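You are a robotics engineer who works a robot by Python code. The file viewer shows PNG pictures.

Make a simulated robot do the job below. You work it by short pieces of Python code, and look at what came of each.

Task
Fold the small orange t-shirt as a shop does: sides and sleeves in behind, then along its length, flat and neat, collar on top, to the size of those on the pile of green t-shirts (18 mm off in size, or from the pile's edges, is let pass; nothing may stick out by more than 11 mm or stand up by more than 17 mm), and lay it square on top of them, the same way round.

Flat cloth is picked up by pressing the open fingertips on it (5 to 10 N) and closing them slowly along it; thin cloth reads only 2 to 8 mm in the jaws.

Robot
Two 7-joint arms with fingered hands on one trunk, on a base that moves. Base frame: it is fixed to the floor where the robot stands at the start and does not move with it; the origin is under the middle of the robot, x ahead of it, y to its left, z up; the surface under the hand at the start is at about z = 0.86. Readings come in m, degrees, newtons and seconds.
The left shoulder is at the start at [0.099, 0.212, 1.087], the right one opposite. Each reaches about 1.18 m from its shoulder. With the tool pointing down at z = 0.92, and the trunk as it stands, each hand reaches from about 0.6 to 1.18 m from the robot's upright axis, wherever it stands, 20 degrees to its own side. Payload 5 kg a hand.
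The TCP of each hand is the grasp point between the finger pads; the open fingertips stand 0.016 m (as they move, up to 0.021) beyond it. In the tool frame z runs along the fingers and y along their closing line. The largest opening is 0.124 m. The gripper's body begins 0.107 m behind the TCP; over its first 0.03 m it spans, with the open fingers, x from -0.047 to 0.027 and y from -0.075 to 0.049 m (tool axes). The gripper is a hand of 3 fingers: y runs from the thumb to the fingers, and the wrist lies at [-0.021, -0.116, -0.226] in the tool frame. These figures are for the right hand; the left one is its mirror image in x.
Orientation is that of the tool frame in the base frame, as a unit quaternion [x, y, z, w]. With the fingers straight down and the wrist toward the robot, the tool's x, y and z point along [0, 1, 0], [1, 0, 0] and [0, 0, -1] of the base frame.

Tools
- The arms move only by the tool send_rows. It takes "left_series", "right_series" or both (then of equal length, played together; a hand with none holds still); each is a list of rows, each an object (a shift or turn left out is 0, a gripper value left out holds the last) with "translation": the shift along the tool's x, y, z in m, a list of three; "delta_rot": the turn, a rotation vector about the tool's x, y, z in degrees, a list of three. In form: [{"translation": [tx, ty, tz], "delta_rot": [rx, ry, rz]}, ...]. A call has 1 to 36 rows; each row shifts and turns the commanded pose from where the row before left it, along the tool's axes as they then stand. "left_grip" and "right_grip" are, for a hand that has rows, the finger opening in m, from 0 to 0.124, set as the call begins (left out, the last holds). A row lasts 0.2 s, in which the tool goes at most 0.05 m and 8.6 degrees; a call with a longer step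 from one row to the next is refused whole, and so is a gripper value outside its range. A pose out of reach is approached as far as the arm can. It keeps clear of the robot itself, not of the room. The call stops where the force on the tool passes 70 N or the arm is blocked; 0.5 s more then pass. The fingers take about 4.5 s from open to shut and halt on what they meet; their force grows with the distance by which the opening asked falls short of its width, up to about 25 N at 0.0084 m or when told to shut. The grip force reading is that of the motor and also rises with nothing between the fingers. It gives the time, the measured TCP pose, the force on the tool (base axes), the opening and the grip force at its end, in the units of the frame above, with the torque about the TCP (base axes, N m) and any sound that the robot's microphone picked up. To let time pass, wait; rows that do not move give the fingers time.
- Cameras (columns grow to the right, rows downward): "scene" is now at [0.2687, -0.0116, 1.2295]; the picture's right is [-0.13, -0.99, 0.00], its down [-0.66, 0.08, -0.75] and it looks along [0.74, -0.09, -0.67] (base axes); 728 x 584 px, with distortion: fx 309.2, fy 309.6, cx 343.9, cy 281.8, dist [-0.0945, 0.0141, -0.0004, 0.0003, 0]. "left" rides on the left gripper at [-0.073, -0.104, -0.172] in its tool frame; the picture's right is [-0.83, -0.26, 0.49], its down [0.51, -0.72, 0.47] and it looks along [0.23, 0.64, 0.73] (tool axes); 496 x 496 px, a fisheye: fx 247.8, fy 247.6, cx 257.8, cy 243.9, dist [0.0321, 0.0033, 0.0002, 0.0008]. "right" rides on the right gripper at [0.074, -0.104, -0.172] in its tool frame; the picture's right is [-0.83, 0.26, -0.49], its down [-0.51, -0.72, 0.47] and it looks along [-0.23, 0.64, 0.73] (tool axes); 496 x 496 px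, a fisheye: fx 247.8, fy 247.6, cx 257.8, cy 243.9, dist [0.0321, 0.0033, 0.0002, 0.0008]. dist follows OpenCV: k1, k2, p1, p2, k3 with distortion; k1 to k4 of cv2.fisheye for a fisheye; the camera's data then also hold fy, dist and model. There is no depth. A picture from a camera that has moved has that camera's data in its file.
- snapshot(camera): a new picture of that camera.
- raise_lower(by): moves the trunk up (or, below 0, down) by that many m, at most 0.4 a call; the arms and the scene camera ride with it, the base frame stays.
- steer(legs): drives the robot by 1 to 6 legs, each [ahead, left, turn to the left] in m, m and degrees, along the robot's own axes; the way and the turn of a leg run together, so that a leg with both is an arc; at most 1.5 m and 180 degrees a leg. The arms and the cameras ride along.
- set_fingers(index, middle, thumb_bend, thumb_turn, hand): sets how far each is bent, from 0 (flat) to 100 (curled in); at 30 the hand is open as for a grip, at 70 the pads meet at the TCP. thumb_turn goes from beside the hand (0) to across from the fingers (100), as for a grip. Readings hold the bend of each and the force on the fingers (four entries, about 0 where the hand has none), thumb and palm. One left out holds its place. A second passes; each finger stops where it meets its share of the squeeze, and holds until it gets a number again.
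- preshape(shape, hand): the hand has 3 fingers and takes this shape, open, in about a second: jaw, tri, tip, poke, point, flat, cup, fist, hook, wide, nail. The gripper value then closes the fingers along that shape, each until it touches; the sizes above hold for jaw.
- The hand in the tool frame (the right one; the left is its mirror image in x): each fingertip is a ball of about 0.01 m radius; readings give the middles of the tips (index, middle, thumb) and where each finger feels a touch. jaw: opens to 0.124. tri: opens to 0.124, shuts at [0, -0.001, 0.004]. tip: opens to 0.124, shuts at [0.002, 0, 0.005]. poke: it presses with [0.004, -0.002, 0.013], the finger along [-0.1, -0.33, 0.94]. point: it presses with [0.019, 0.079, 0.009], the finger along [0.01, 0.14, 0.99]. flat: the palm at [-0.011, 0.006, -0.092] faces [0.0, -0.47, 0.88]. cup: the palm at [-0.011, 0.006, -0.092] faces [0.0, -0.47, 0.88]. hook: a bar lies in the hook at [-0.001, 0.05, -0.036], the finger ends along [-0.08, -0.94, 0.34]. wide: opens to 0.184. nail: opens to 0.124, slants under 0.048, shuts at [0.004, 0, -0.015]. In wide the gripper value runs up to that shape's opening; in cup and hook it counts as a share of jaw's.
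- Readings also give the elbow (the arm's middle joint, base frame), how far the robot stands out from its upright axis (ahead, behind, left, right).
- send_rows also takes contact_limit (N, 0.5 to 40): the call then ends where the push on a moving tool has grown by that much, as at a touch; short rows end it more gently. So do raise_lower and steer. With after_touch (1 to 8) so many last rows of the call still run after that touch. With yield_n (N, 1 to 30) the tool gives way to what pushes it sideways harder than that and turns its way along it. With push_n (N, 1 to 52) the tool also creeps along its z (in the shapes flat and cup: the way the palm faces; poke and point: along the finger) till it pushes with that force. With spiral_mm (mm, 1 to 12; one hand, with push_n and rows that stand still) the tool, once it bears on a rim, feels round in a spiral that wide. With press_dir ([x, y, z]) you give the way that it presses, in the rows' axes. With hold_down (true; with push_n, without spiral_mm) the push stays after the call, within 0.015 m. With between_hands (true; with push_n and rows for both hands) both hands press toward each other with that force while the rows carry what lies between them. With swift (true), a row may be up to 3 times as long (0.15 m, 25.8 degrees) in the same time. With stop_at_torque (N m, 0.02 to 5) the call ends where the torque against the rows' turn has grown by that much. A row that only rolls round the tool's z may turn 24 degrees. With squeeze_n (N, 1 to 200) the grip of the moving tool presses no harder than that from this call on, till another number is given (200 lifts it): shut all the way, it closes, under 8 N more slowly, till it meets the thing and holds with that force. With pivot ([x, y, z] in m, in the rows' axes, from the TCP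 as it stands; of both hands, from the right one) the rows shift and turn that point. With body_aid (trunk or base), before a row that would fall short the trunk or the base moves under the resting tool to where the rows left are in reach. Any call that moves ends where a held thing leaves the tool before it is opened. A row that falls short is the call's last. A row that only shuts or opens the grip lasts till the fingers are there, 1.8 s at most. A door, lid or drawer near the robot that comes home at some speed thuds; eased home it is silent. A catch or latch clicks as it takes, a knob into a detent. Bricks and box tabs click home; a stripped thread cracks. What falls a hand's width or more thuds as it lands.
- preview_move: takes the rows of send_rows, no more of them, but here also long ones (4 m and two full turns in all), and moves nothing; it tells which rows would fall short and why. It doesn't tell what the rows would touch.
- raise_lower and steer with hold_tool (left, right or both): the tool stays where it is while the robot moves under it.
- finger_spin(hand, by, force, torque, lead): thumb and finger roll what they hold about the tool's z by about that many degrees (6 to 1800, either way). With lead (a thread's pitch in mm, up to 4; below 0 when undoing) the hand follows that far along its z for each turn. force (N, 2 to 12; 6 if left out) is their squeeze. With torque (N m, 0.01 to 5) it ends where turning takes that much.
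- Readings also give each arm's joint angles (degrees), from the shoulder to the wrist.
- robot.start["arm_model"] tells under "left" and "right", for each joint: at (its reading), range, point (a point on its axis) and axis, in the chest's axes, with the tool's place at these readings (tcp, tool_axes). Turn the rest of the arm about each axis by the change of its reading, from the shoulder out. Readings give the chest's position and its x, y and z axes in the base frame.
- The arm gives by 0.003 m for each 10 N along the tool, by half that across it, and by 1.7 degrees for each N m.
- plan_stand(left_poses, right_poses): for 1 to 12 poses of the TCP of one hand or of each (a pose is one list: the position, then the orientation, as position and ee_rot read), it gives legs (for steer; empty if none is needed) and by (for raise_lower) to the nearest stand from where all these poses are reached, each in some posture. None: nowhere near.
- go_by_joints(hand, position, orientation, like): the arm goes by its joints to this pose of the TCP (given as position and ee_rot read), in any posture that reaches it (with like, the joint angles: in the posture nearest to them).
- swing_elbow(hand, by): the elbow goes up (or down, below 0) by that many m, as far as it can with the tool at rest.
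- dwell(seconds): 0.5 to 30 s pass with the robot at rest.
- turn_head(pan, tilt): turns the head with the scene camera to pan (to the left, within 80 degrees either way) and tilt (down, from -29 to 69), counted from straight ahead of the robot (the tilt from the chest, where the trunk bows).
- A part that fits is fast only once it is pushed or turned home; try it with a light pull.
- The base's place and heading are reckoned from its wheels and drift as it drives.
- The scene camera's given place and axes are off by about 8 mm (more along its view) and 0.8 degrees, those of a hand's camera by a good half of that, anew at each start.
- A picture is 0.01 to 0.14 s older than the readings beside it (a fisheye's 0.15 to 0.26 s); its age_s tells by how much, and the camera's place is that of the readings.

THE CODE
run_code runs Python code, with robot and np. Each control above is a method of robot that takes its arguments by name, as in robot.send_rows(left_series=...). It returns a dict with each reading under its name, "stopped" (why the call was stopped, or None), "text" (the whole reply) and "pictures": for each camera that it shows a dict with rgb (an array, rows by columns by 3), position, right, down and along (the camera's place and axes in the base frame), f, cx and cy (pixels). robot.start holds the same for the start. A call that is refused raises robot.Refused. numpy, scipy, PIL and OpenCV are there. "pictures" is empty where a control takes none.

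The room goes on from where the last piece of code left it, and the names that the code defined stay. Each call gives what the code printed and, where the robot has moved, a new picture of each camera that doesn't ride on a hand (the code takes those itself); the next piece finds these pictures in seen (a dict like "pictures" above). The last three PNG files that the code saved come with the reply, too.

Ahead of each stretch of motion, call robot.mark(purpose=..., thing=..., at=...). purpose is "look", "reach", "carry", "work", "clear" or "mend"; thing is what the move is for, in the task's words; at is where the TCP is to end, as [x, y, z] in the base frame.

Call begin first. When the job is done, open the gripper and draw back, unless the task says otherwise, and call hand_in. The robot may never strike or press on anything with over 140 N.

Request:
begin()

```text
The code runs in /workdir/runs/start0.
time: 0.0
left_position: [0.6967, 0.1585, 1.1044]
left_ee_rot: [0.709, 0.705, 0.0, 0.004]
left_contact_force: [0.0, 0.0, 0.0]
left_wrist_torque: [0.0, 0.0, 0.0]
left_finger_gap: 0.1238
left_grip_force: 0.0
left_shape: jaw
left_bend: [30.0, 30.0, 30.0, 97.0]
left_finger forces: [0.0, 0.0, 0.0, 0.1, 0.0, 0.1]
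left_fingertips: [[-0.0096, 0.0711, 0.0039], [0.0157, 0.071, 0.0052], [0.0006, -0.0724, 0.0024]]
left_joint angles: [133.6, 49.7, -66.4, 117.6, 73.4, -98.1, 62.6]
left_elbow: [0.429, 0.5552, 1.145]
right_position: [0.628, -0.2908, 1.112]
right_ee_rot: [0.706, 0.708, -0.002, -0.001]
right_contact_force: [0.0, 0.0, 0.0]
right_wrist_torque: [0.0, 0.0, 0.0]
right_finger_gap: 0.1238
right_grip_force: 0.2
right_shape: jaw
right_bend: [30.0, 30.0, 30.0, 97.0]
right_finger forces: [0.0, 0.0, 0.0, 0.0, 0.1, 0.0]
right_fingertips: [[0.0088, 0.0716, 0.0039], [-0.0163, 0.0729, 0.005], [-0.0001, -0.0721, 0.002]]
right_joint angles: [131.6, 67.5, -60.0, 124.2, -99.1, 96.9, -127.0]
right_elbow: [0.3079, -0.6419, 1.1248]
trunk travel left (down, up): [-0.275, 0.288]
robot x, y, heading: [-0.0033, -0.0008, -0.0]
stands out: [0.79, 0.3, 0.64, 0.73]
chest position: [0.0829, 0.0, 1.0986]
chest axes: [[0.8076, 0.0, -0.5898], [0.0, 1.0, 0.0], [0.5898, 0.0, 0.8076]]
head pan, tilt: [-7.3, 41.8]
at 0 s; pictures: scene
```

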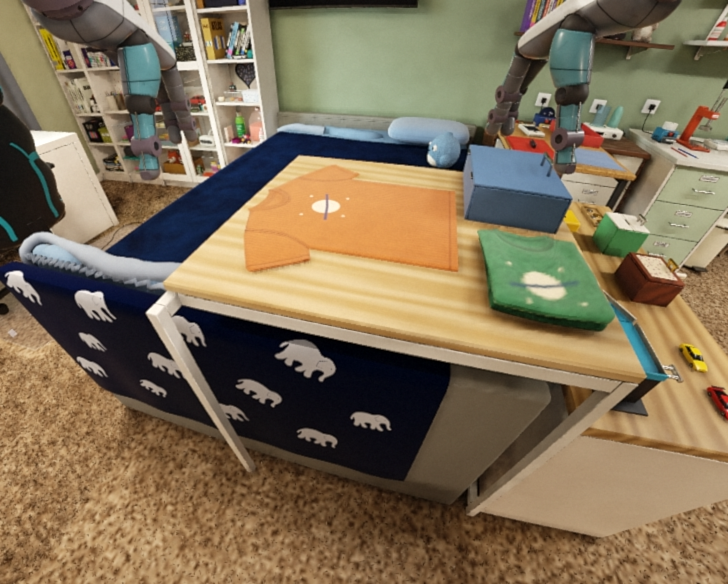

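```python
import numpy as np, cv2, json
from PIL import Image
print(robot.start.keys())
print(robot.start['arm_model'])
P={}
for c in ['scene','left','right']:
    r=robot.snapshot(camera=c)
    p=r['pictures'][c]; P[c]=p
    print(c,{k:v for k,v in p.items() if k!='rgb'})
    im=Image.fromarray(p['rgb'])
    im.resize((im.width*2,im.height*2),Image.LANCZOS).save(f'{c}0.png')
```

```text
dict_keys(['stopped', 'text', 'time', 'left_position', 'left_ee_rot', 'left_contact_force', 'left_wrist_torque', 'left_finger_gap', 'left_grip_force', 'left_shape', 'left_bend', 'left_finger forces', 'left_fingertips', 'left_joint angles', 'left_elbow', 'right_position', 'right_ee_rot', 'right_contact_force', 'right_wrist_torque', 'right_finger_gap', 'right_grip_force', 'right_shape', 'right_bend', 'right_finger forces', 'right_fingertips', 'right_joint angles', 'right_elbow', 'trunk travel left (down, up)', 'robot x, y, heading', 'stands out', 'chest position', 'chest axes', 'head pan, tilt', 'pictures', 'arm_model'])
{'left': {'at': [133.63, 49.71, -66.44, 117.55, 73.44, -98.08, 62.61], 'range': [[-66.0, 170.0], [-23.0, 147.0], [-147.0, 147.0], [2.0, 144.0], [-164.0, 164.0], [-115.0, 115.0], [-172.0, 172.0]], 'point': [[0.02, 0.1279, 0.0], [0.02, 0.2117, 0.0], [0.0872, 0.3212, 0.064], [0.2522, 0.5553, 0.2412], [0.2692, 0.4456, 0.3357], [0.2655, 0.1819, 0.4792], [0.3182, 0.1814, 0.4635]], 'axis': [[0.0, -1.0, 0.0], [-0.69, 0.0, 0.7238], [-0.4681, -0.7627, -0.4462], [0.8531, -0.2585, -0.4531], [0.0124, 0.8784, -0.4778], [-0.2568, -0.459, -0.8505], [-0.9585, 0.0084, 0.2848]], 'slides': [False, False, False, False, False, False, False], 'tcp': [0.4924, 0.1585, 0.3666], 'tool_axes': [[0.0084, 1.0, -0.0013], [0.8044, -0.006, 0.5941], [0.5941, -0.006, -0.8044]]}, 'right': {'at': [131.65, 67.51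, -60.03, 124.24, -99.1, 96.94, -127.05], 'range': [[-66.0, 170.0], [-23.0, 147.0], [-147.0, 147.0], [2.0, 144.0], [-164.0, 164.0], [-115.0, 115.0], [-172.0, 172.0]], 'point': [[0.02, -0.128, 0.0], [0.02, -0.2117, 0.0], [0.061, -0.3443, 0.0365], [0.1663, -0.6419, 0.1541], [0.1885, -0.5504, 0.2655], [0.2063, -0.312, 0.4472], [0.2589, -0.312, 0.431]], 'axis': [[0.0, -1.0, 0.0], [0.6645, 0.0, -0.7473], [0.2858, -0.924, 0.2542], [-0.9206, -0.1911, 0.3407], [0.0592, 0.7938, 0.6052], [-0.2356, 0.6003, -0.7643], [0.9558, 0.0007, -0.2941]], 'slides': [False, False, False, False, False, False, False], 'tcp': [0.4323, -0.2906, 0.3324], 'tool_axes': [[-0.0015, 1.0, -0.0024], [0.8101, 0.0026, 0.5863], [0.5863, -0.0011, -0.8101]]}}
scene {'position': array([ 0.2687, -0.0116,  1.2295]), 'right': array([-0.1265, -0.992 ,  0.    ]), 'down': array([-0.6608,  0.0842, -0.7458]), 'along': array([ 0.7398, -0.0943, -0.6662]), 'f': 309.2, 'cx': 343.9, 'cy': 281.8, 'fy': 309.6, 'dist': array([-0.0945,  0.0141, -0.0004,  0.0003,  0.    ]), 'model': 'radial', 'age_s': 0.046}
left {'position': array([0.5912, 0.0867, 1.2768]), 'right': array([-0.2651, -0.831 , -0.489 ]), 'down': array([-0.7149,  0.5097, -0.4787]), 'along': array([ 0.6471,  0.2226, -0.7292]), 'f': 247.8, 'cx': 257.8, 'cy': 243.9, 'fy': 247.6, 'dist': array([0.0321, 0.0033, 0.0002, 0.0008]), 'model': 'fisheye', 'age_s': 0.244}
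right {'position': array([ 0.5246, -0.2163,  1.2843]), 'right': array([ 0.2646, -0.8293,  0.4922]), 'down': array([-0.7227, -0.5084, -0.4682]), 'along': array([ 0.6385, -0.2319, -0.7339]), 'f': 247.8, 'cx': 257.8, 'cy': 243.9, 'fy': 247.6, 'dist': array([0.0321, 0.0033, 0.0002, 0.0008]), 'model': 'fisheye', 'age_s': 0.223}
at 0 s; pictures: scene0.png, left0.png, right0.png
```

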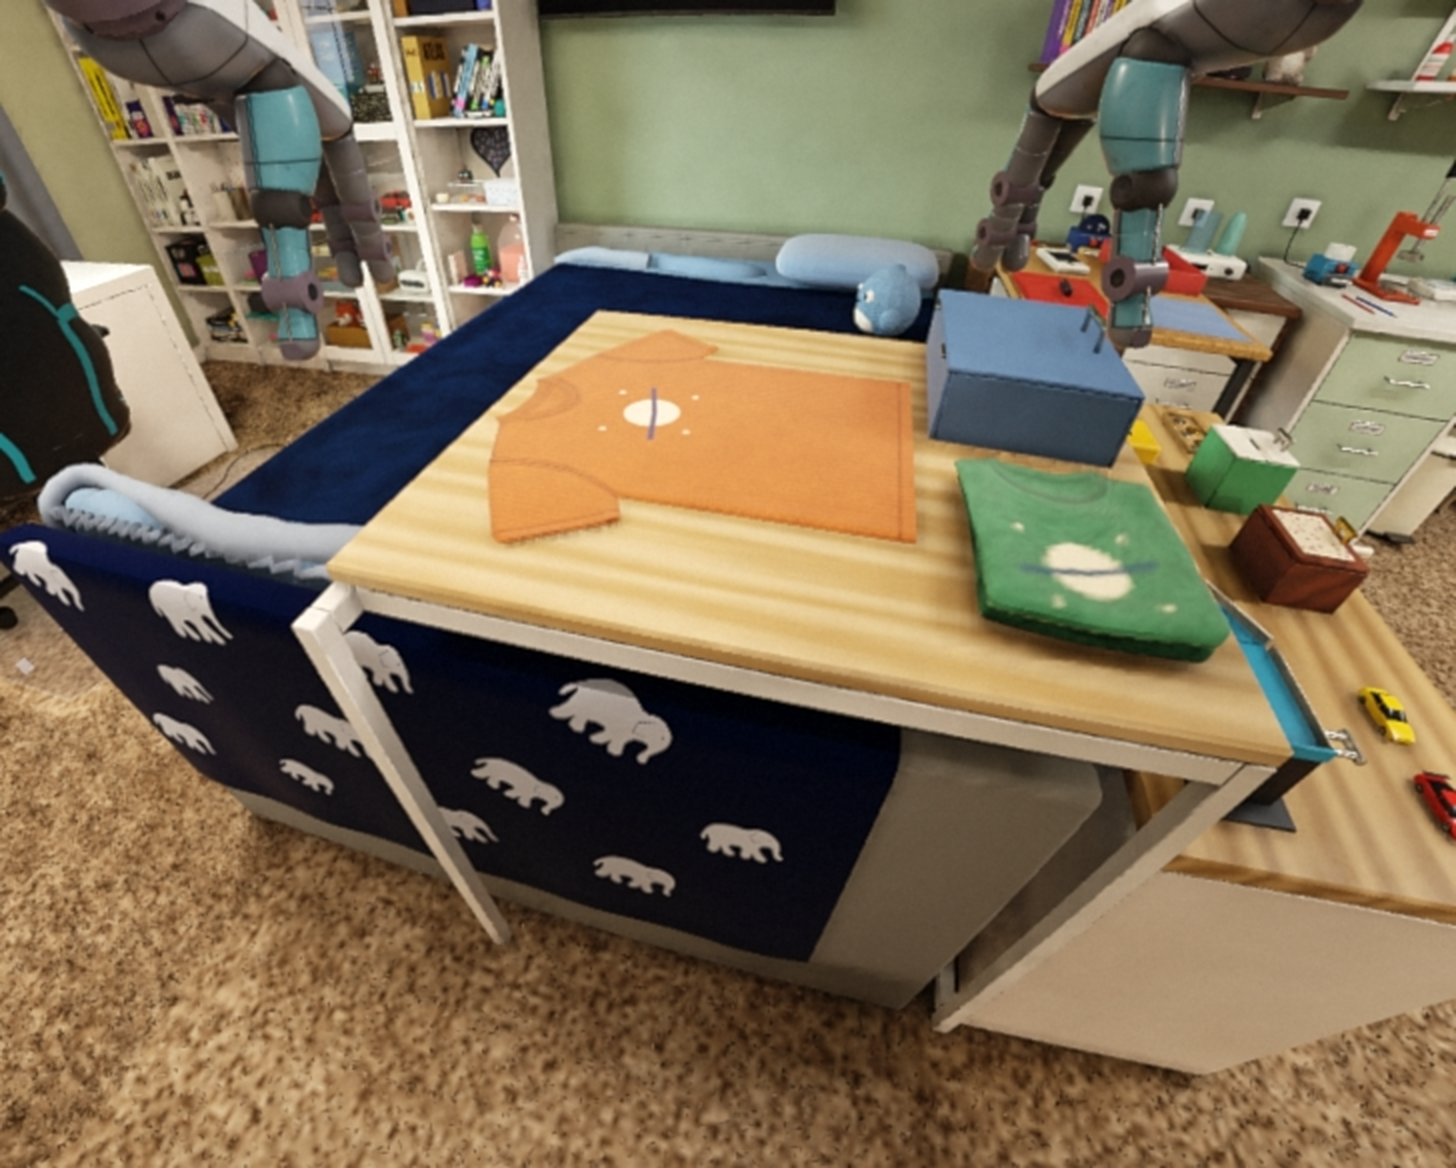

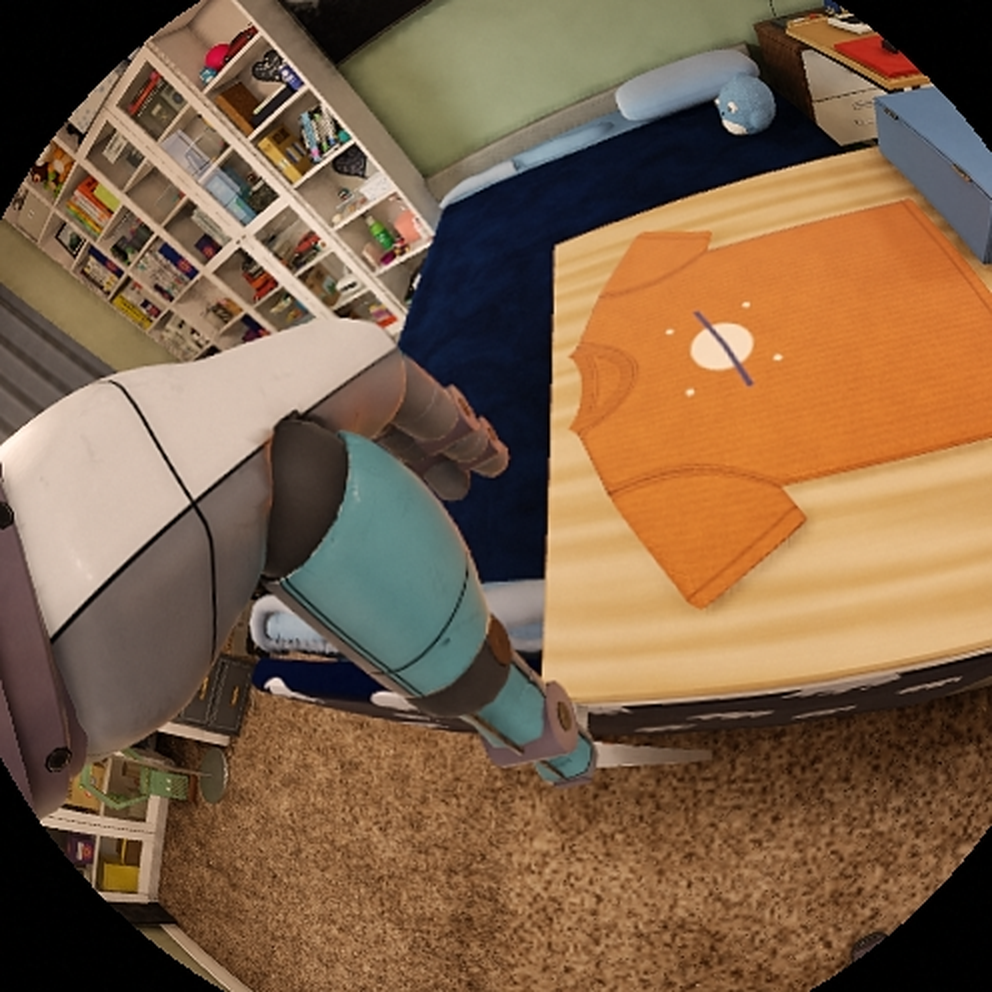

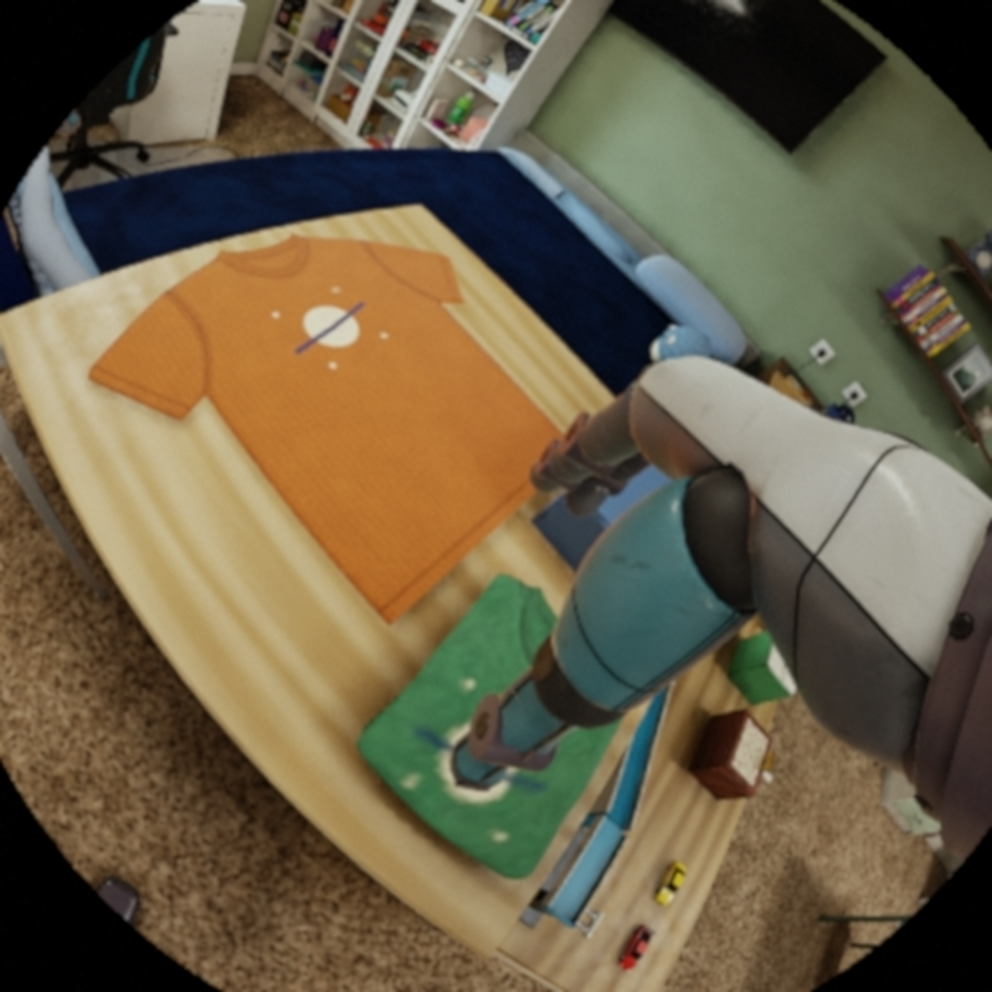

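```python
from scipy.spatial.transform import Rotation as R
def KD(p):
    K=np.array([[p['f'],0,p['cx']],[0,p['fy'],p['cy']],[0,0,1.]]); return K,np.array(p['dist'],float)
def camR(p): return np.array([p['right'],p['down'],p['along']],float)
def proj(p,X):
    X=np.asarray(X,float).reshape(-1,3); c=(X-p['position'])@camR(p).T
    K,D=KD(p)
    if p['model']=='fisheye':
        r=np.hypot(c[:,0],c[:,1]); th=np.arctan2(r,c[:,2])
        td=th*(1+D[0]*th**2+D[1]*th**4+D[2]*th**6+D[3]*th**8)
        s=td/np.maximum(r,1e-9); x=c[:,0]*s;y=c[:,1]*s
    else:
        x=c[:,0]/c[:,2];y=c[:,1]/c[:,2]; r2=x*x+y*y
        k=1+D[0]*r2+D[1]*r2**2+D[4]*r2**3
        x,y=x*k+2*D[2]*x*y+D[3]*(r2+2*x*x), y*k+D[2]*(r2+2*y*y)+2*D[3]*x*y
        bad=(c[:,2]<=0)|(r2>4); x[bad]=-99;y[bad]=-99
    return np.stack([K[0,0]*x+K[0,2],K[1,1]*y+K[1,2]],1)
def ray(p,uv):
    K,D=KD(p); uv=np.asarray(uv,float).reshape(-1,1,2)
    if p['model']=='fisheye':
        x=(uv[:,0,0]-K[0,2])/K[0,0];y=(uv[:,0,1]-K[1,2])/K[1,1]; td=np.hypot(x,y); th=td.copy()
        for _ in range(20): th=td/(1+D[0]*th**2+D[1]*th**4+D[2]*th**6+D[3]*th**8)
        s=np.sin(th)/np.maximum(td,1e-9); d=np.stack([x*s,y*s,np.cos(th)],1)
    else:
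        n=cv2.undistortPointsIter(uv,K,D,None,None,(3,100,1e-9))[:,0]; d=np.c_[n,np.ones(len(n))]
    d=d@camR(p); return d/np.linalg.norm(d,axis=1,keepdims=True)
def hit(p,uv,z):
    d=ray(p,uv); t=(z-p['position'][2])/d[:,2]; return p['position']+d*t[:,None]
def tri(obs):
    A=np.zeros((3,3));b=np.zeros(3)
    for p,uv in obs:
        d=ray(p,uv)[0]; M=np.eye(3)-np.outer(d,d);A+=M;b+=M@p['position']
    X=np.linalg.solve(A,b)
    return X,[np.round(proj(p,X)[0]-np.array(uv),1) for p,uv in obs]
def top(p,z,xr=(0.40,1.15),yr=(-0.55,0.40),res=0.0008,name=None,grid=0.05,pts=None):
    xs=np.arange(xr[1],xr[0],-res); ys=np.arange(yr[1],yr[0],-res)
    XX,YY=np.meshgrid(xs,ys,indexing='ij')
    uv=proj(p,np.stack([XX.ravel(),YY.ravel(),np.full(XX.size,z)],1)).astype(np.float32)
    im=cv2.remap(p['rgb'],uv[:,0].reshape(XX.shape),uv[:,1].reshape(XX.shape),cv2.INTER_CUBIC)
    im=np.ascontiguousarray(im)
    if grid:
        ov=im.copy()
        for x in np.arange(np.ceil(xr[0]/grid)*grid,xr[1],grid):
            r=int(round((xr[1]-x)/res)); cv2.line(ov,(0,r),(im.shape[1],r),(255,255,255),1); cv2.putText(im,f'{x:.2f}',(2,r-2),0,0.45,(0,255,255),1);cv2.putText(ov,f'{x:.2f}',(2,r-2),0,0.45,(0,255,255),1)
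        for y in np.arange(np.ceil(yr[0]/grid)*grid,yr[1],grid):
            c=int(round((yr[1]-y)/res)); cv2.line(ov,(c,0),(c,im.shape[0]),(255,255,255),1); cv2.putText(im,f'{y:.2f}',(c+2,12),0,0.45,(0,255,255),1);cv2.putText(ov,f'{y:.2f}',(c+2,12),0,0.45,(0,255,255),1)
        im=cv2.addWeighted(im,0.7,ov,0.3,0)
    if pts is not None:
        for q in pts: cv2.circle(im,(int(round((yr[1]-q[1])/res)),int(round((xr[1]-q[0])/res))),3,(255,0,255),-1)
    if name: Image.fromarray(im).save(name)
    return im
def h2(u,v): return ((u+0.5)/2-0.5,(v+0.5)/2-0.5)
feat={'dot near-top':[(602,428),(689,392),(276,315)],'dot far-top':[(622,392),(670,331),(336,290)],'dot far-bot':[(695,397),(746,305),(384,336)],'dot near-bot':[(686,432),(778,357),(333,366)],
'sleeve near tip':[(498,544),(702,608),(90,376)],'sleeve near low':[(620,520),(806,518),(182,420)],'hem far':[(910,382),(911,199),None],'hem near':[(916,542),None,(390,623)],'table far left':[(598,311),(555,244),(420,205)],
'green dot':[(1018,526),None,(469,684)],'green dot2':[(1053,595),None,(411,780)],'green dot3':[(1168,609),None,(499,835)]}
for k,v in feat.items():
    obs=[(P[c],h2(*uv)) for c,uv in zip(['scene','left','right'],v) if uv]
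    X,e=tri(obs); print(k,X.round(4),e)
for c in P: top(P[c],0.862,name=f'top_{c}.png')
```

```text
dot near-top [9.328e-01 7.000e-04 8.647e-01] [array([ 2.8, -1.5]), array([-0.6,  5.4]), array([ 1.4, -2.3])]
dot far-top [ 1.0251 -0.0283  0.8666] [array([ 2.9, -2.1]), array([-0.4,  5.9]), array([ 1.4, -2.1])]
dot far-bot [ 0.9945 -0.1197  0.8687] [array([ 2.7, -2.2]), array([-0.3,  5.7]), array([ 1.3, -2.1])]
dot near-bot [ 0.9061 -0.0976  0.8688] [array([ 3.1, -2.2]), array([-0.8,  5.9]), array([ 1.2, -2.1])]
sleeve near tip [0.7296 0.1021 0.8613] [array([ 4. , -0.8]), array([-2.6,  3.5]), array([ 0.1, -0.9])]
sleeve near low [ 0.7467 -0.0138  0.8667] [array([ 3.9, -1.6]), array([-2. ,  5.1]), array([ 0.8, -1.7])]
hem far [ 1.0061 -0.4165  0.8748] [array([ 2.9, -3.9]), array([-1.2,  4.5])]
hem near [ 0.6791 -0.2811  0.8623] [array([0.8, 0.3]), array([-0.4, -0.8])]
table far left [1.3595 0.0016 0.8634] [array([ 1.5, -2.8]), array([1. , 5.5]), array([ 1.7, -1.8])]
green dot [ 0.6485 -0.357   0.8985] [array([1.1, 0.3]), array([-0.5, -0.9])]
green dot2 [ 0.5563 -0.3346  0.9052] [array([2.4, 0.5]), array([-1.2, -1.9])]
green dot3 [ 0.5356 -0.4248  0.899 ] [array([0.2, 0. ]), array([-0.1, -0.1])]
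at 0 s; pictures: top_scene.png, top_left.png, top_right.png
```

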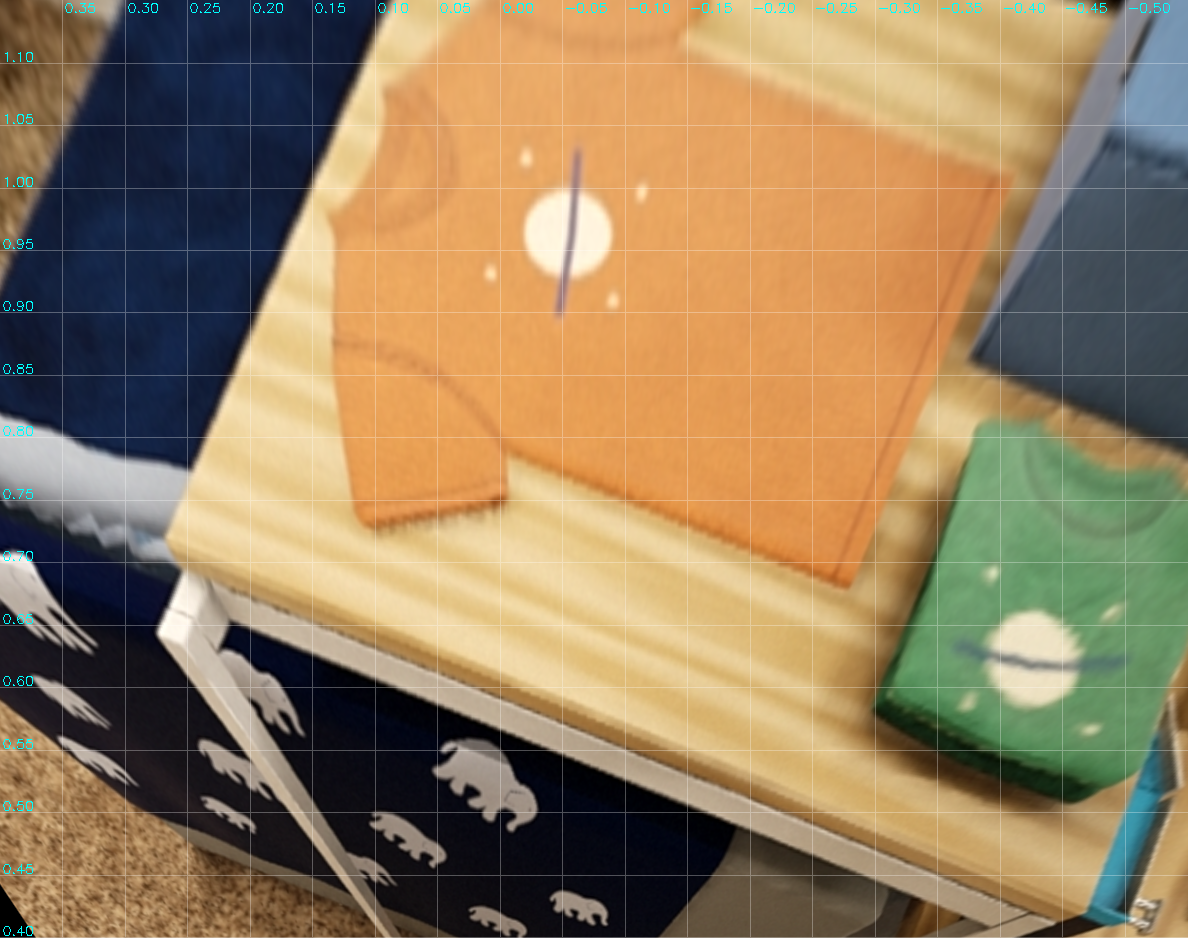

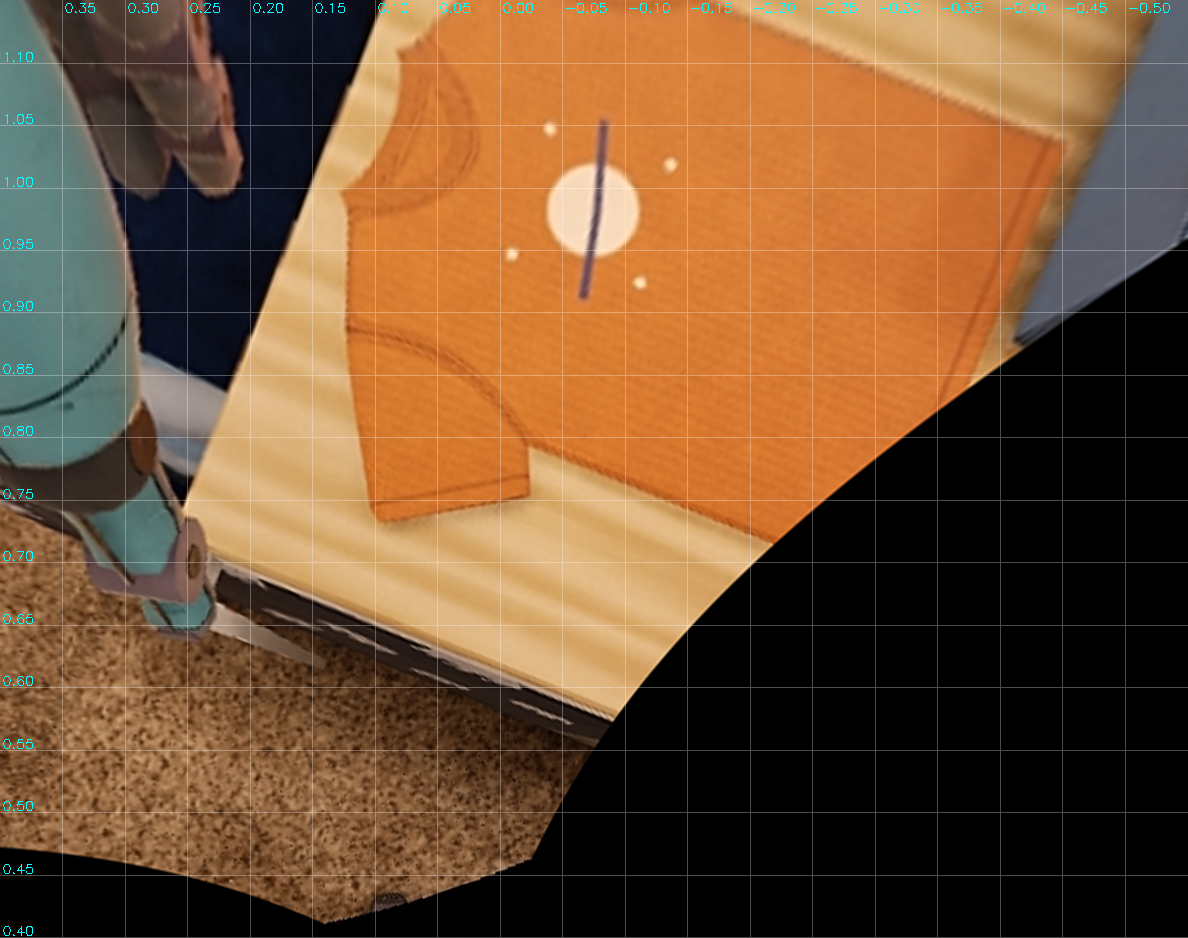

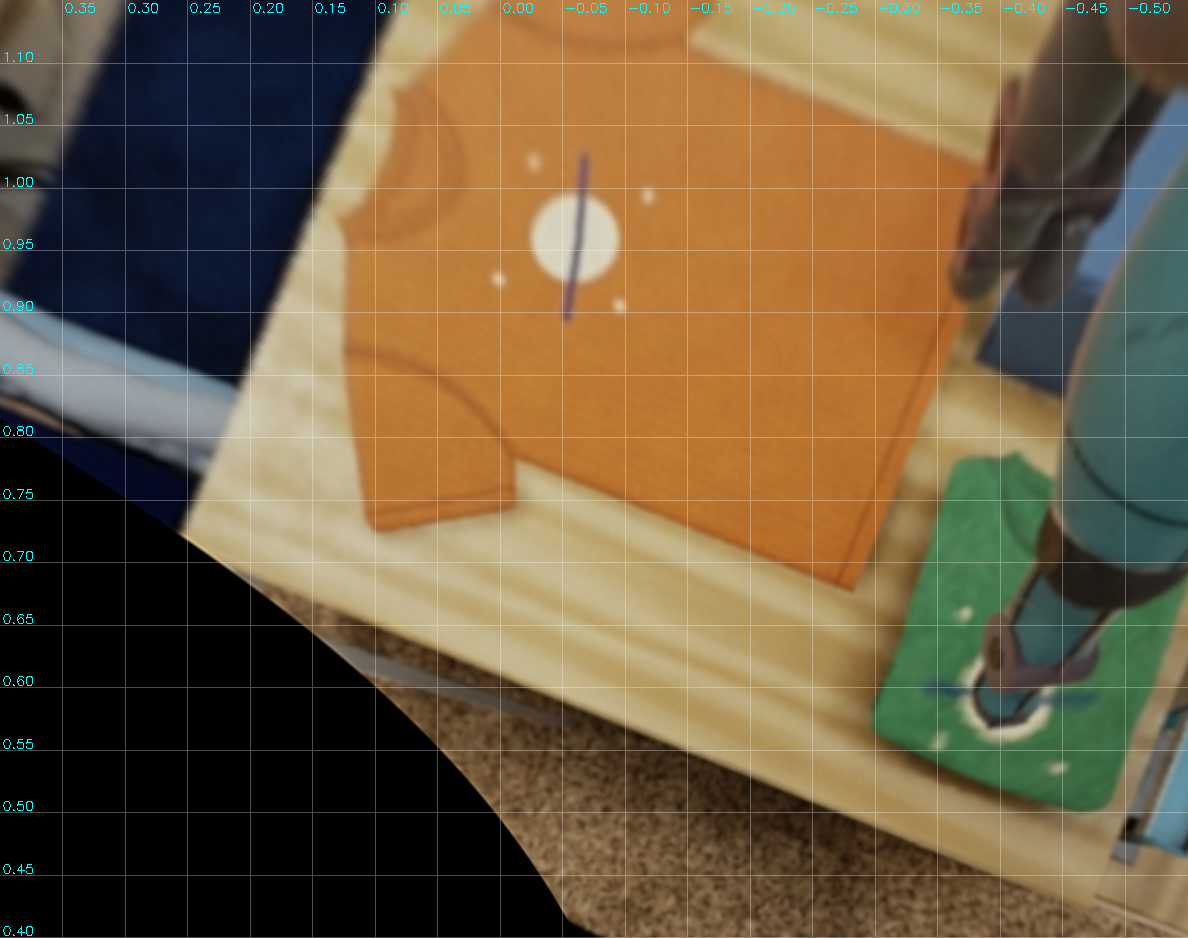

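```python
def snap(c,n=1):
    ps=[robot.snapshot(camera=c)['pictures'][c] for _ in range(n)]
    p=dict(ps[-1]); p['rgb']=np.mean([q['rgb'].astype(np.float32) for q in ps],0).round().astype(np.uint8); return p
P0={c:snap(c,4) for c in ['scene','left','right']}
def crop(p,u0,v0,u1,v1,s,name,marks=None,step=10):
    im=cv2.resize(p['rgb'][v0:v1,u0:u1],None,fx=s,fy=s,interpolation=cv2.INTER_CUBIC)
    im=np.ascontiguousarray(im)
    for u in range((u0//step+1)*step,u1,step):
        x=int((u-u0+0.5)*s); cv2.line(im,(x,0),(x,6),(255,255,0),1)
        if u%(2*step)==0: cv2.putText(im,str(u),(x-12,18),0,0.4,(255,255,0),1)
    for v in range((v0//step+1)*step,v1,step):
        y=int((v-v0+0.5)*s); cv2.line(im,(0,y),(6,y),(255,255,0),1)
        if v%(2*step)==0: cv2.putText(im,str(v),(8,y+4),0,0.4,(255,255,0),1)
    if marks is not None:
        for m in marks: cv2.circle(im,(int((m[0]-u0+0.5)*s),int((m[1]-v0+0.5)*s)),3,(255,0,255),-1)
    if name: Image.fromarray(im).save(name)
    return im
crop(P0['scene'],450,130,650,350,5,'a.png')
crop(P0['left'],260,90,496,320,5,'b.png')
crop(P0['right'],160,260,340,460,5,'c.png')
```

```text
at 0 s; pictures: a.png, b.png, c.png
```

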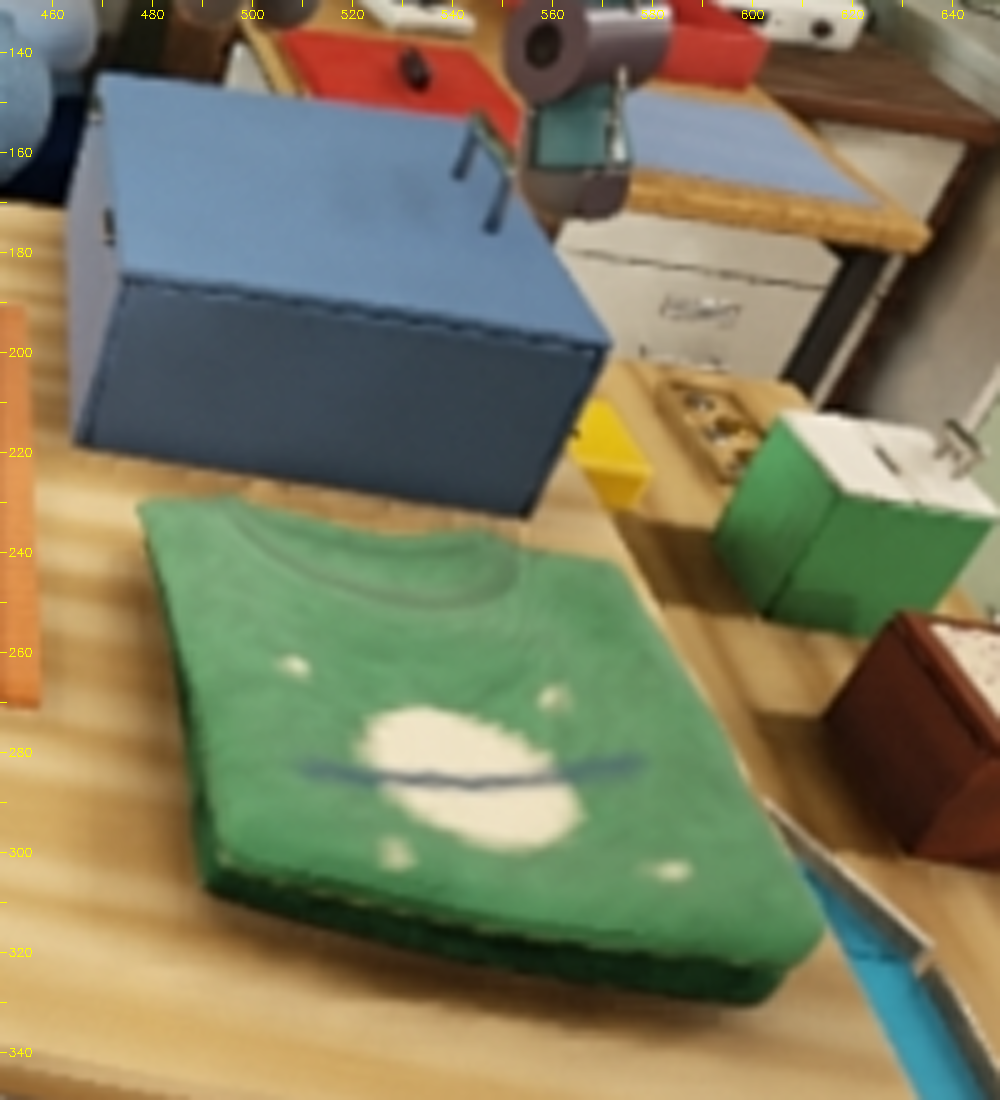

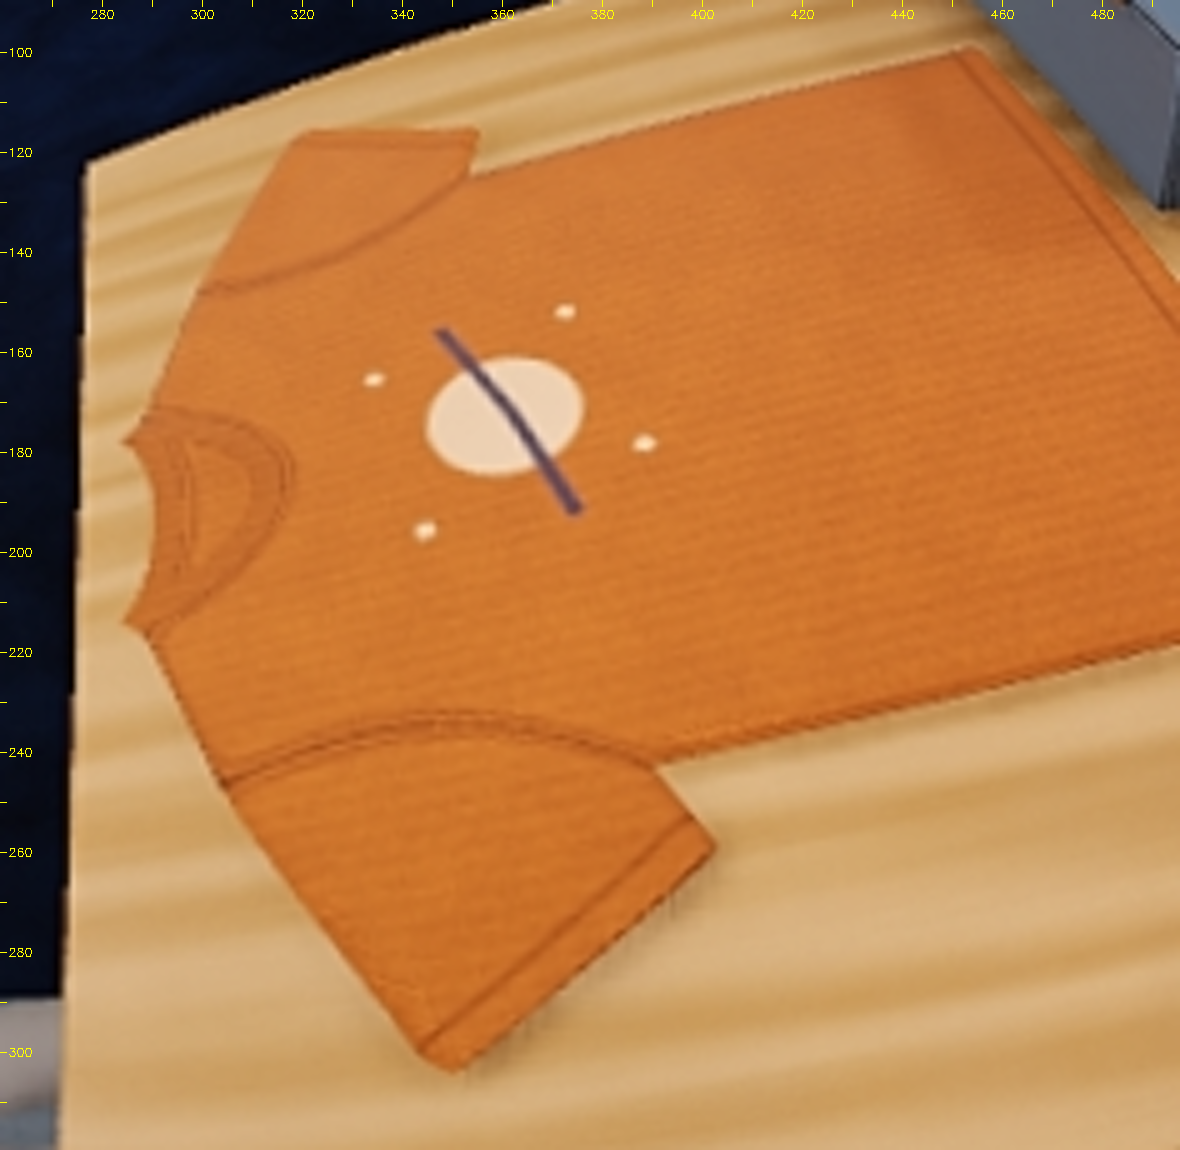

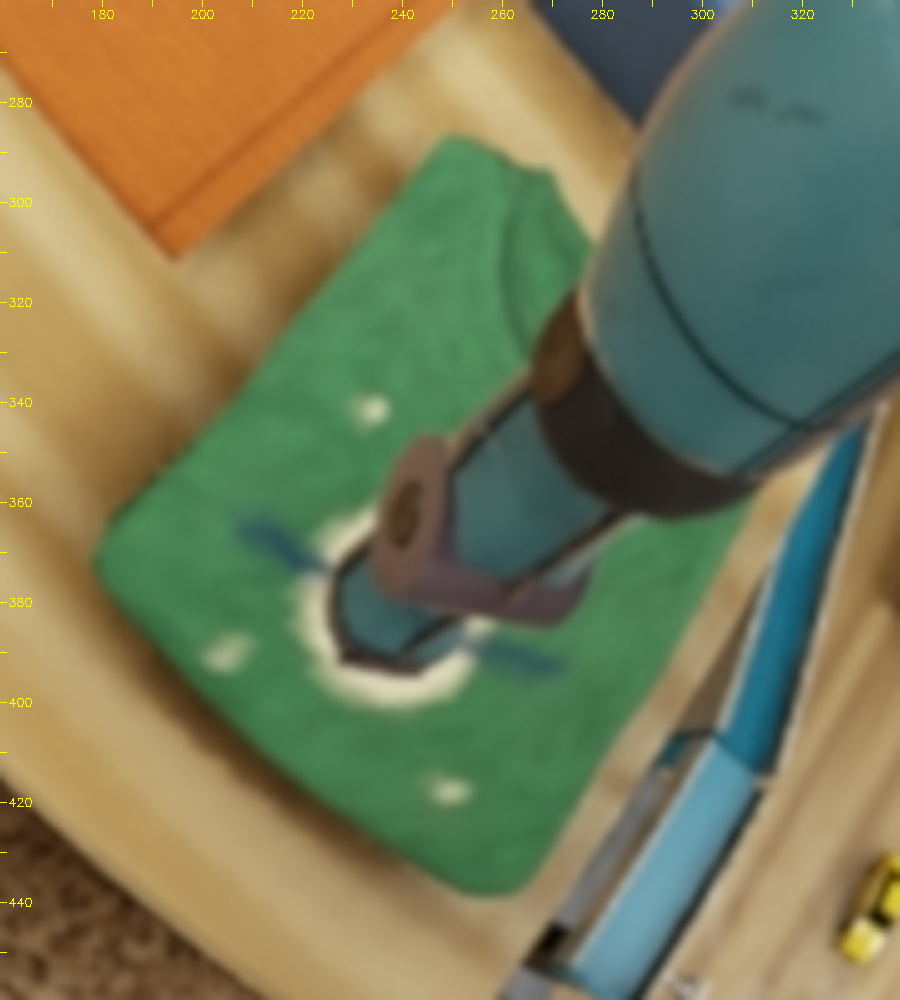

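```python
crop(P0['scene'],150,145,480,305,4,'a.png')
crop(P0['right'],0,90,320,325,4,'b.png')
def blobs(p,guess,rad=4):
    g=p['rgb'][...,2].astype(float); out=[]
    for u,v in guess:
        u0,v0=int(round(u)),int(round(v)); w=g[v0-rad:v0+rad+1,u0-rad:u0+rad+1]; w=np.clip(w-np.median(w)-0.3*(w.max()-np.median(w)),0,None)
        vv,uu=np.mgrid[-rad:rad+1,-rad:rad+1]; out.append((u0+(w*uu).sum()/w.sum(),v0+(w*vv).sum()/w.sum()))
    return np.array(out)
for i,c in enumerate(['scene','left','right']):
    print(c,blobs(P0[c],[h2(*feat[k][i]) for k in list(feat)[:4]]).round(2).tolist())
print(blobs(P0['scene'],[(508.5,262.7),(528.5,300),(583.5,303.7),(560,269)],5).round(2).tolist())
print(blobs(P0['right'],[(234,341.5),(204.5,390),(249,417.5)],6).round(2).tolist())
```

```text
scene [[300.76, 213.66], [310.97, 195.61], [347.2, 198.27], [342.51, 215.48]]
left [[344.62, 195.62], [334.34, 165.44], [372.66, 151.82], [388.45, 178.2]]
right [[137.42, 156.95], [167.36, 144.44], [191.52, 167.27], [165.94, 182.32]]
[[508.83, 262.61], [528.94, 300.24], [584.16, 303.67], [559.45, 268.99]]
[[234.36, 341.58], [205.0, 390.37], [249.66, 417.83]]
at 0 s; pictures: a.png, b.png
```

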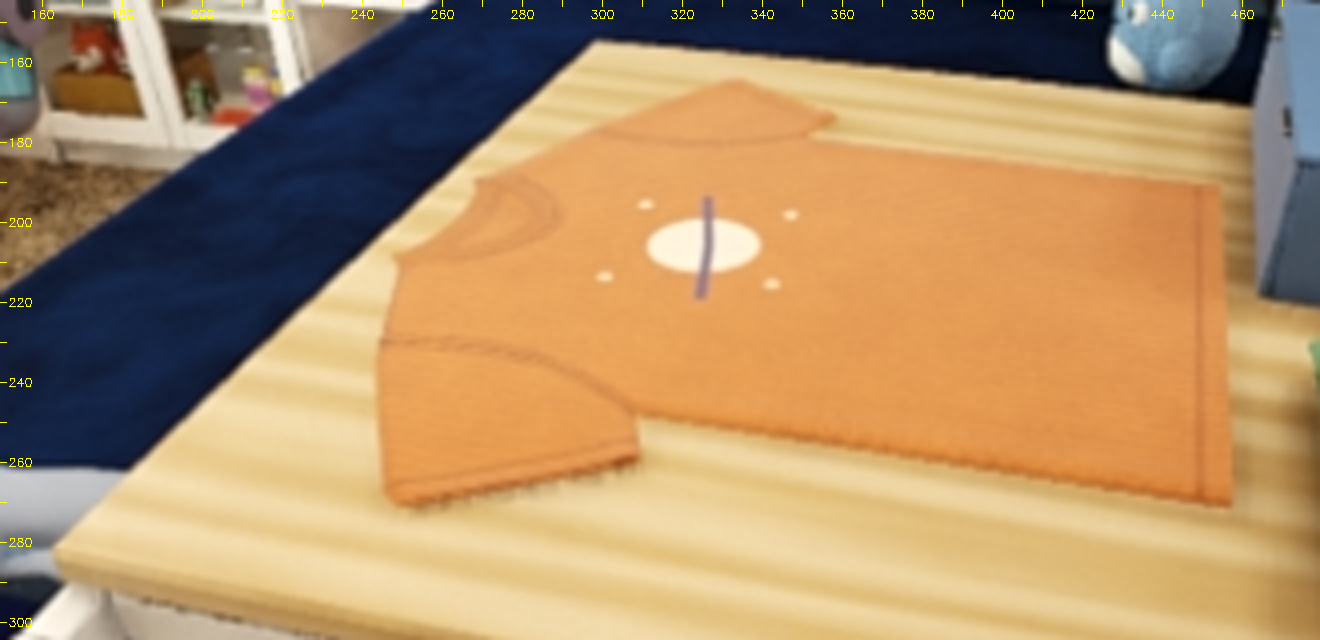

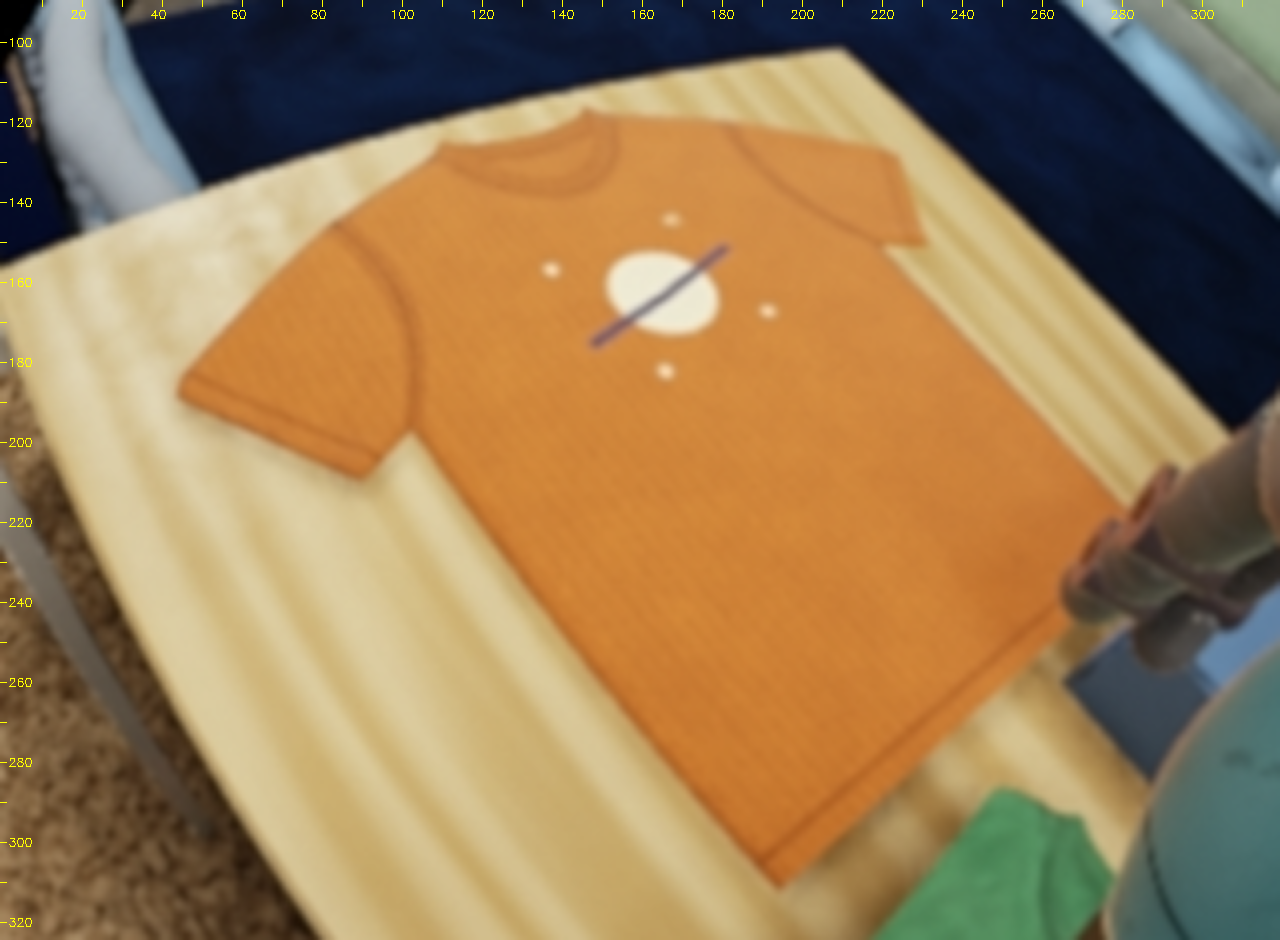

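```python
from scipy.optimize import least_squares
def cs(x,y): return (150+x/4-0.5,145+y/4-0.5)
def cr(x,y): return (0+x/4-0.5,90+y/4-0.5)
def cl(x,y): return (260+x/5-0.5,90+y/5-0.5)
def cs2(x,y): return (450+x/5-0.5,130+y/5-0.5)
# name: (plane, scene,left,right)
F={'d1':('s',(300.76,213.66),(344.62,195.62),(137.42,156.95)),'d2':('s',(310.97,195.61),(334.34,165.44),(167.36,144.44)),
'd3':('s',(347.2,198.27),(372.66,151.82),(191.52,167.27)),'d4':('s',(342.51,215.48),(388.45,178.2),(165.94,182.32)),
'neckN':('s',cs(393,256),cl(122,624),cr(441,143)),'neckF':('s',cs(475,179),cl(122,441),cr(585,108)),
'pitN':('s',cs(637,413),cl(657,765),cr(412,429)),'pitF':('s',cs(808,138),cl(470,179),cr(886,246)),
'slvN2':('s',cs(640,458),cl(717,847),cr(362,480)),'slvN1':('s',cs(405,505),cl(455,1074),cr(178,396)),
'slvF2':('s',cs(838,119),cl(480,130),cr(927,244)),'slvF1':('s',cs(738,79),cl(305,130),cr(895,153)),
'shN':('s',cs(381,340),cl(222,783),cr(335,222)),
'hemN':('s',cs(1232,504),None,cr(780,887)),'hemF':('s',cs(1221,186),cl(977,46),None),
'tabFL':('t',cs(596,40),cl(87,163),cr(843,47)),'boxNL':('t',cs2(76,444),cl(1162,208),cr(1064,682)),
'g1':(None,(508.83,262.61),None,(234.36,341.58)),'g2':(None,(528.94,300.24),None,(205.0,390.37)),'g3':(None,(584.16,303.67),None,(249.66,417.83))}
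def corr(p,x):
    q=dict(p); Rc=camR(p); Rn=R.from_rotvec(x[3:6]).as_matrix()@Rc
    q['right'],q['down'],q['along']=Rn; q['position']=np.array(p['position'])+x[:3]@Rc; return q
cams=['scene','left','right']; names=list(F)
X0=np.array([tri([(P0[c],uv) for c,uv in zip(cams,F[k][1:]) if uv is not None])[0] for k in names])
def res(v):
    cx=v[:18].reshape(3,6); zs=v[18]; X=v[19:].reshape(-1,3); r=[]
    for i,c in enumerate(cams):
        q=corr(P0[c],cx[i])
        for j,k in enumerate(names):
            uv=F[k][1+i]
            if uv is not None: r+=list((proj(q,X[j])[0]-uv)/(0.25 if k[0]=='d' else 0.7))
        r+=list(cx[i,:3]/(0.005 if i==0 else 0.004))+list(cx[i,3:]/np.radians(0.6 if i==0 else 0.5))
    for j,k in enumerate(names):
        if F[k][0]=='s': r.append((X[j,2]-zs)/0.0015)
        if F[k][0]=='t': r.append((X[j,2]-zs+0.004)/0.002)
    r.append((zs-0.864)/0.005)
    return np.array(r)
s=least_squares(res,np.r_[np.zeros(18),0.864,X0.ravel()])
CX=dict(zip(cams,s.x[:18].reshape(3,6))); X=s.x[19:].reshape(-1,3)
print('cost',s.cost,'zs',s.x[18])
for c in cams: print(c,(CX[c][:3]*1000).round(1),np.degrees(CX[c][3:]).round(2))
TH=np.radians(-22.2); A=np.array([np.cos(TH),np.sin(TH),0]); B=np.array([-np.sin(TH),np.cos(TH),0]); Z=np.array([0,0,1.])
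def T(X): X=np.asarray(X); return np.stack([X@A,X@B,X[...,2]],-1)
def W(a,b,z): return a*A+b*B+z*Z
for k,x in zip(names,X): print(k,T(x).round(4))
def topT(p,z,ar=(0.52,1.30),br=(-0.32,0.58),res=0.0008,name=None,grid=0.05,pts=None,lines=None):
    q=dict(p); M=np.array([A,B,Z])
    for k in ['position','right','down','along']: q[k]=M@np.array(p[k])
    im=top(q,z,ar,br,res,None,grid,pts)
    if lines is not None:
        for l in lines:
            cv2.polylines(im,[np.array([[(br[1]-b)/res,(ar[1]-a)/res] for a,b in l]).round().astype(np.int32)],False,(255,0,255),1)
    if name: Image.fromarray(im).save(name)
    return im
C0={c:corr(P0[c],CX[c]) for c in cams}
topT(C0['scene'],s.x[18],name='a.png'); 
i1=topT(C0['scene'],0.90,(0.55,0.92),(-0.30,0.0),0.0005,grid=0.02); i2=topT(C0['right'],0.90,(0.55,0.92),(-0.30,0.0),0.0005,grid=0.02)
Image.fromarray(np.hstack([i1,i2])).save('b.png')
```

```text
cost 14.990080739292285 zs 0.8692067998166448
scene [ 3.9  2.8 -0.6] [-0.63 -0.   -0.08]
left [1.1 3.8 9.1] [ 0.56  0.24 -0.41]
right [ 3.6 -2.  -5.5] [-0.18  0.06 -0.34]
d1 [0.8599 0.3541 0.8693]
d2 [0.958  0.3635 0.8692]
d3 [0.9669 0.2681 0.8691]
d4 [0.8761 0.2557 0.8692]
neckN [0.8545 0.4932 0.8687]
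neckF [0.9698 0.493  0.8689]
pitN [0.7307 0.2868 0.8697]
pitF [1.0948 0.2876 0.8682]
slvN2 [0.695  0.2725 0.8698]
slvN1 [0.6342 0.3691 0.8691]
slvF2 [1.1318 0.2744 0.8694]
slvF1 [1.1905 0.3704 0.8696]
shN [0.7617 0.4495 0.8693]
hemN [ 0.7339 -0.0039  0.8692]
hemF [ 1.0916 -0.0037  0.869 ]
tabFL [1.2618 0.5196 0.8655]
boxNL [ 0.9451 -0.0257  0.8661]
g1 [ 0.7357 -0.0867  0.9029]
g2 [ 0.6405 -0.1039  0.9046]
g3 [ 0.6554 -0.1918  0.9041]
at 0 s; pictures: a.png, b.png
```

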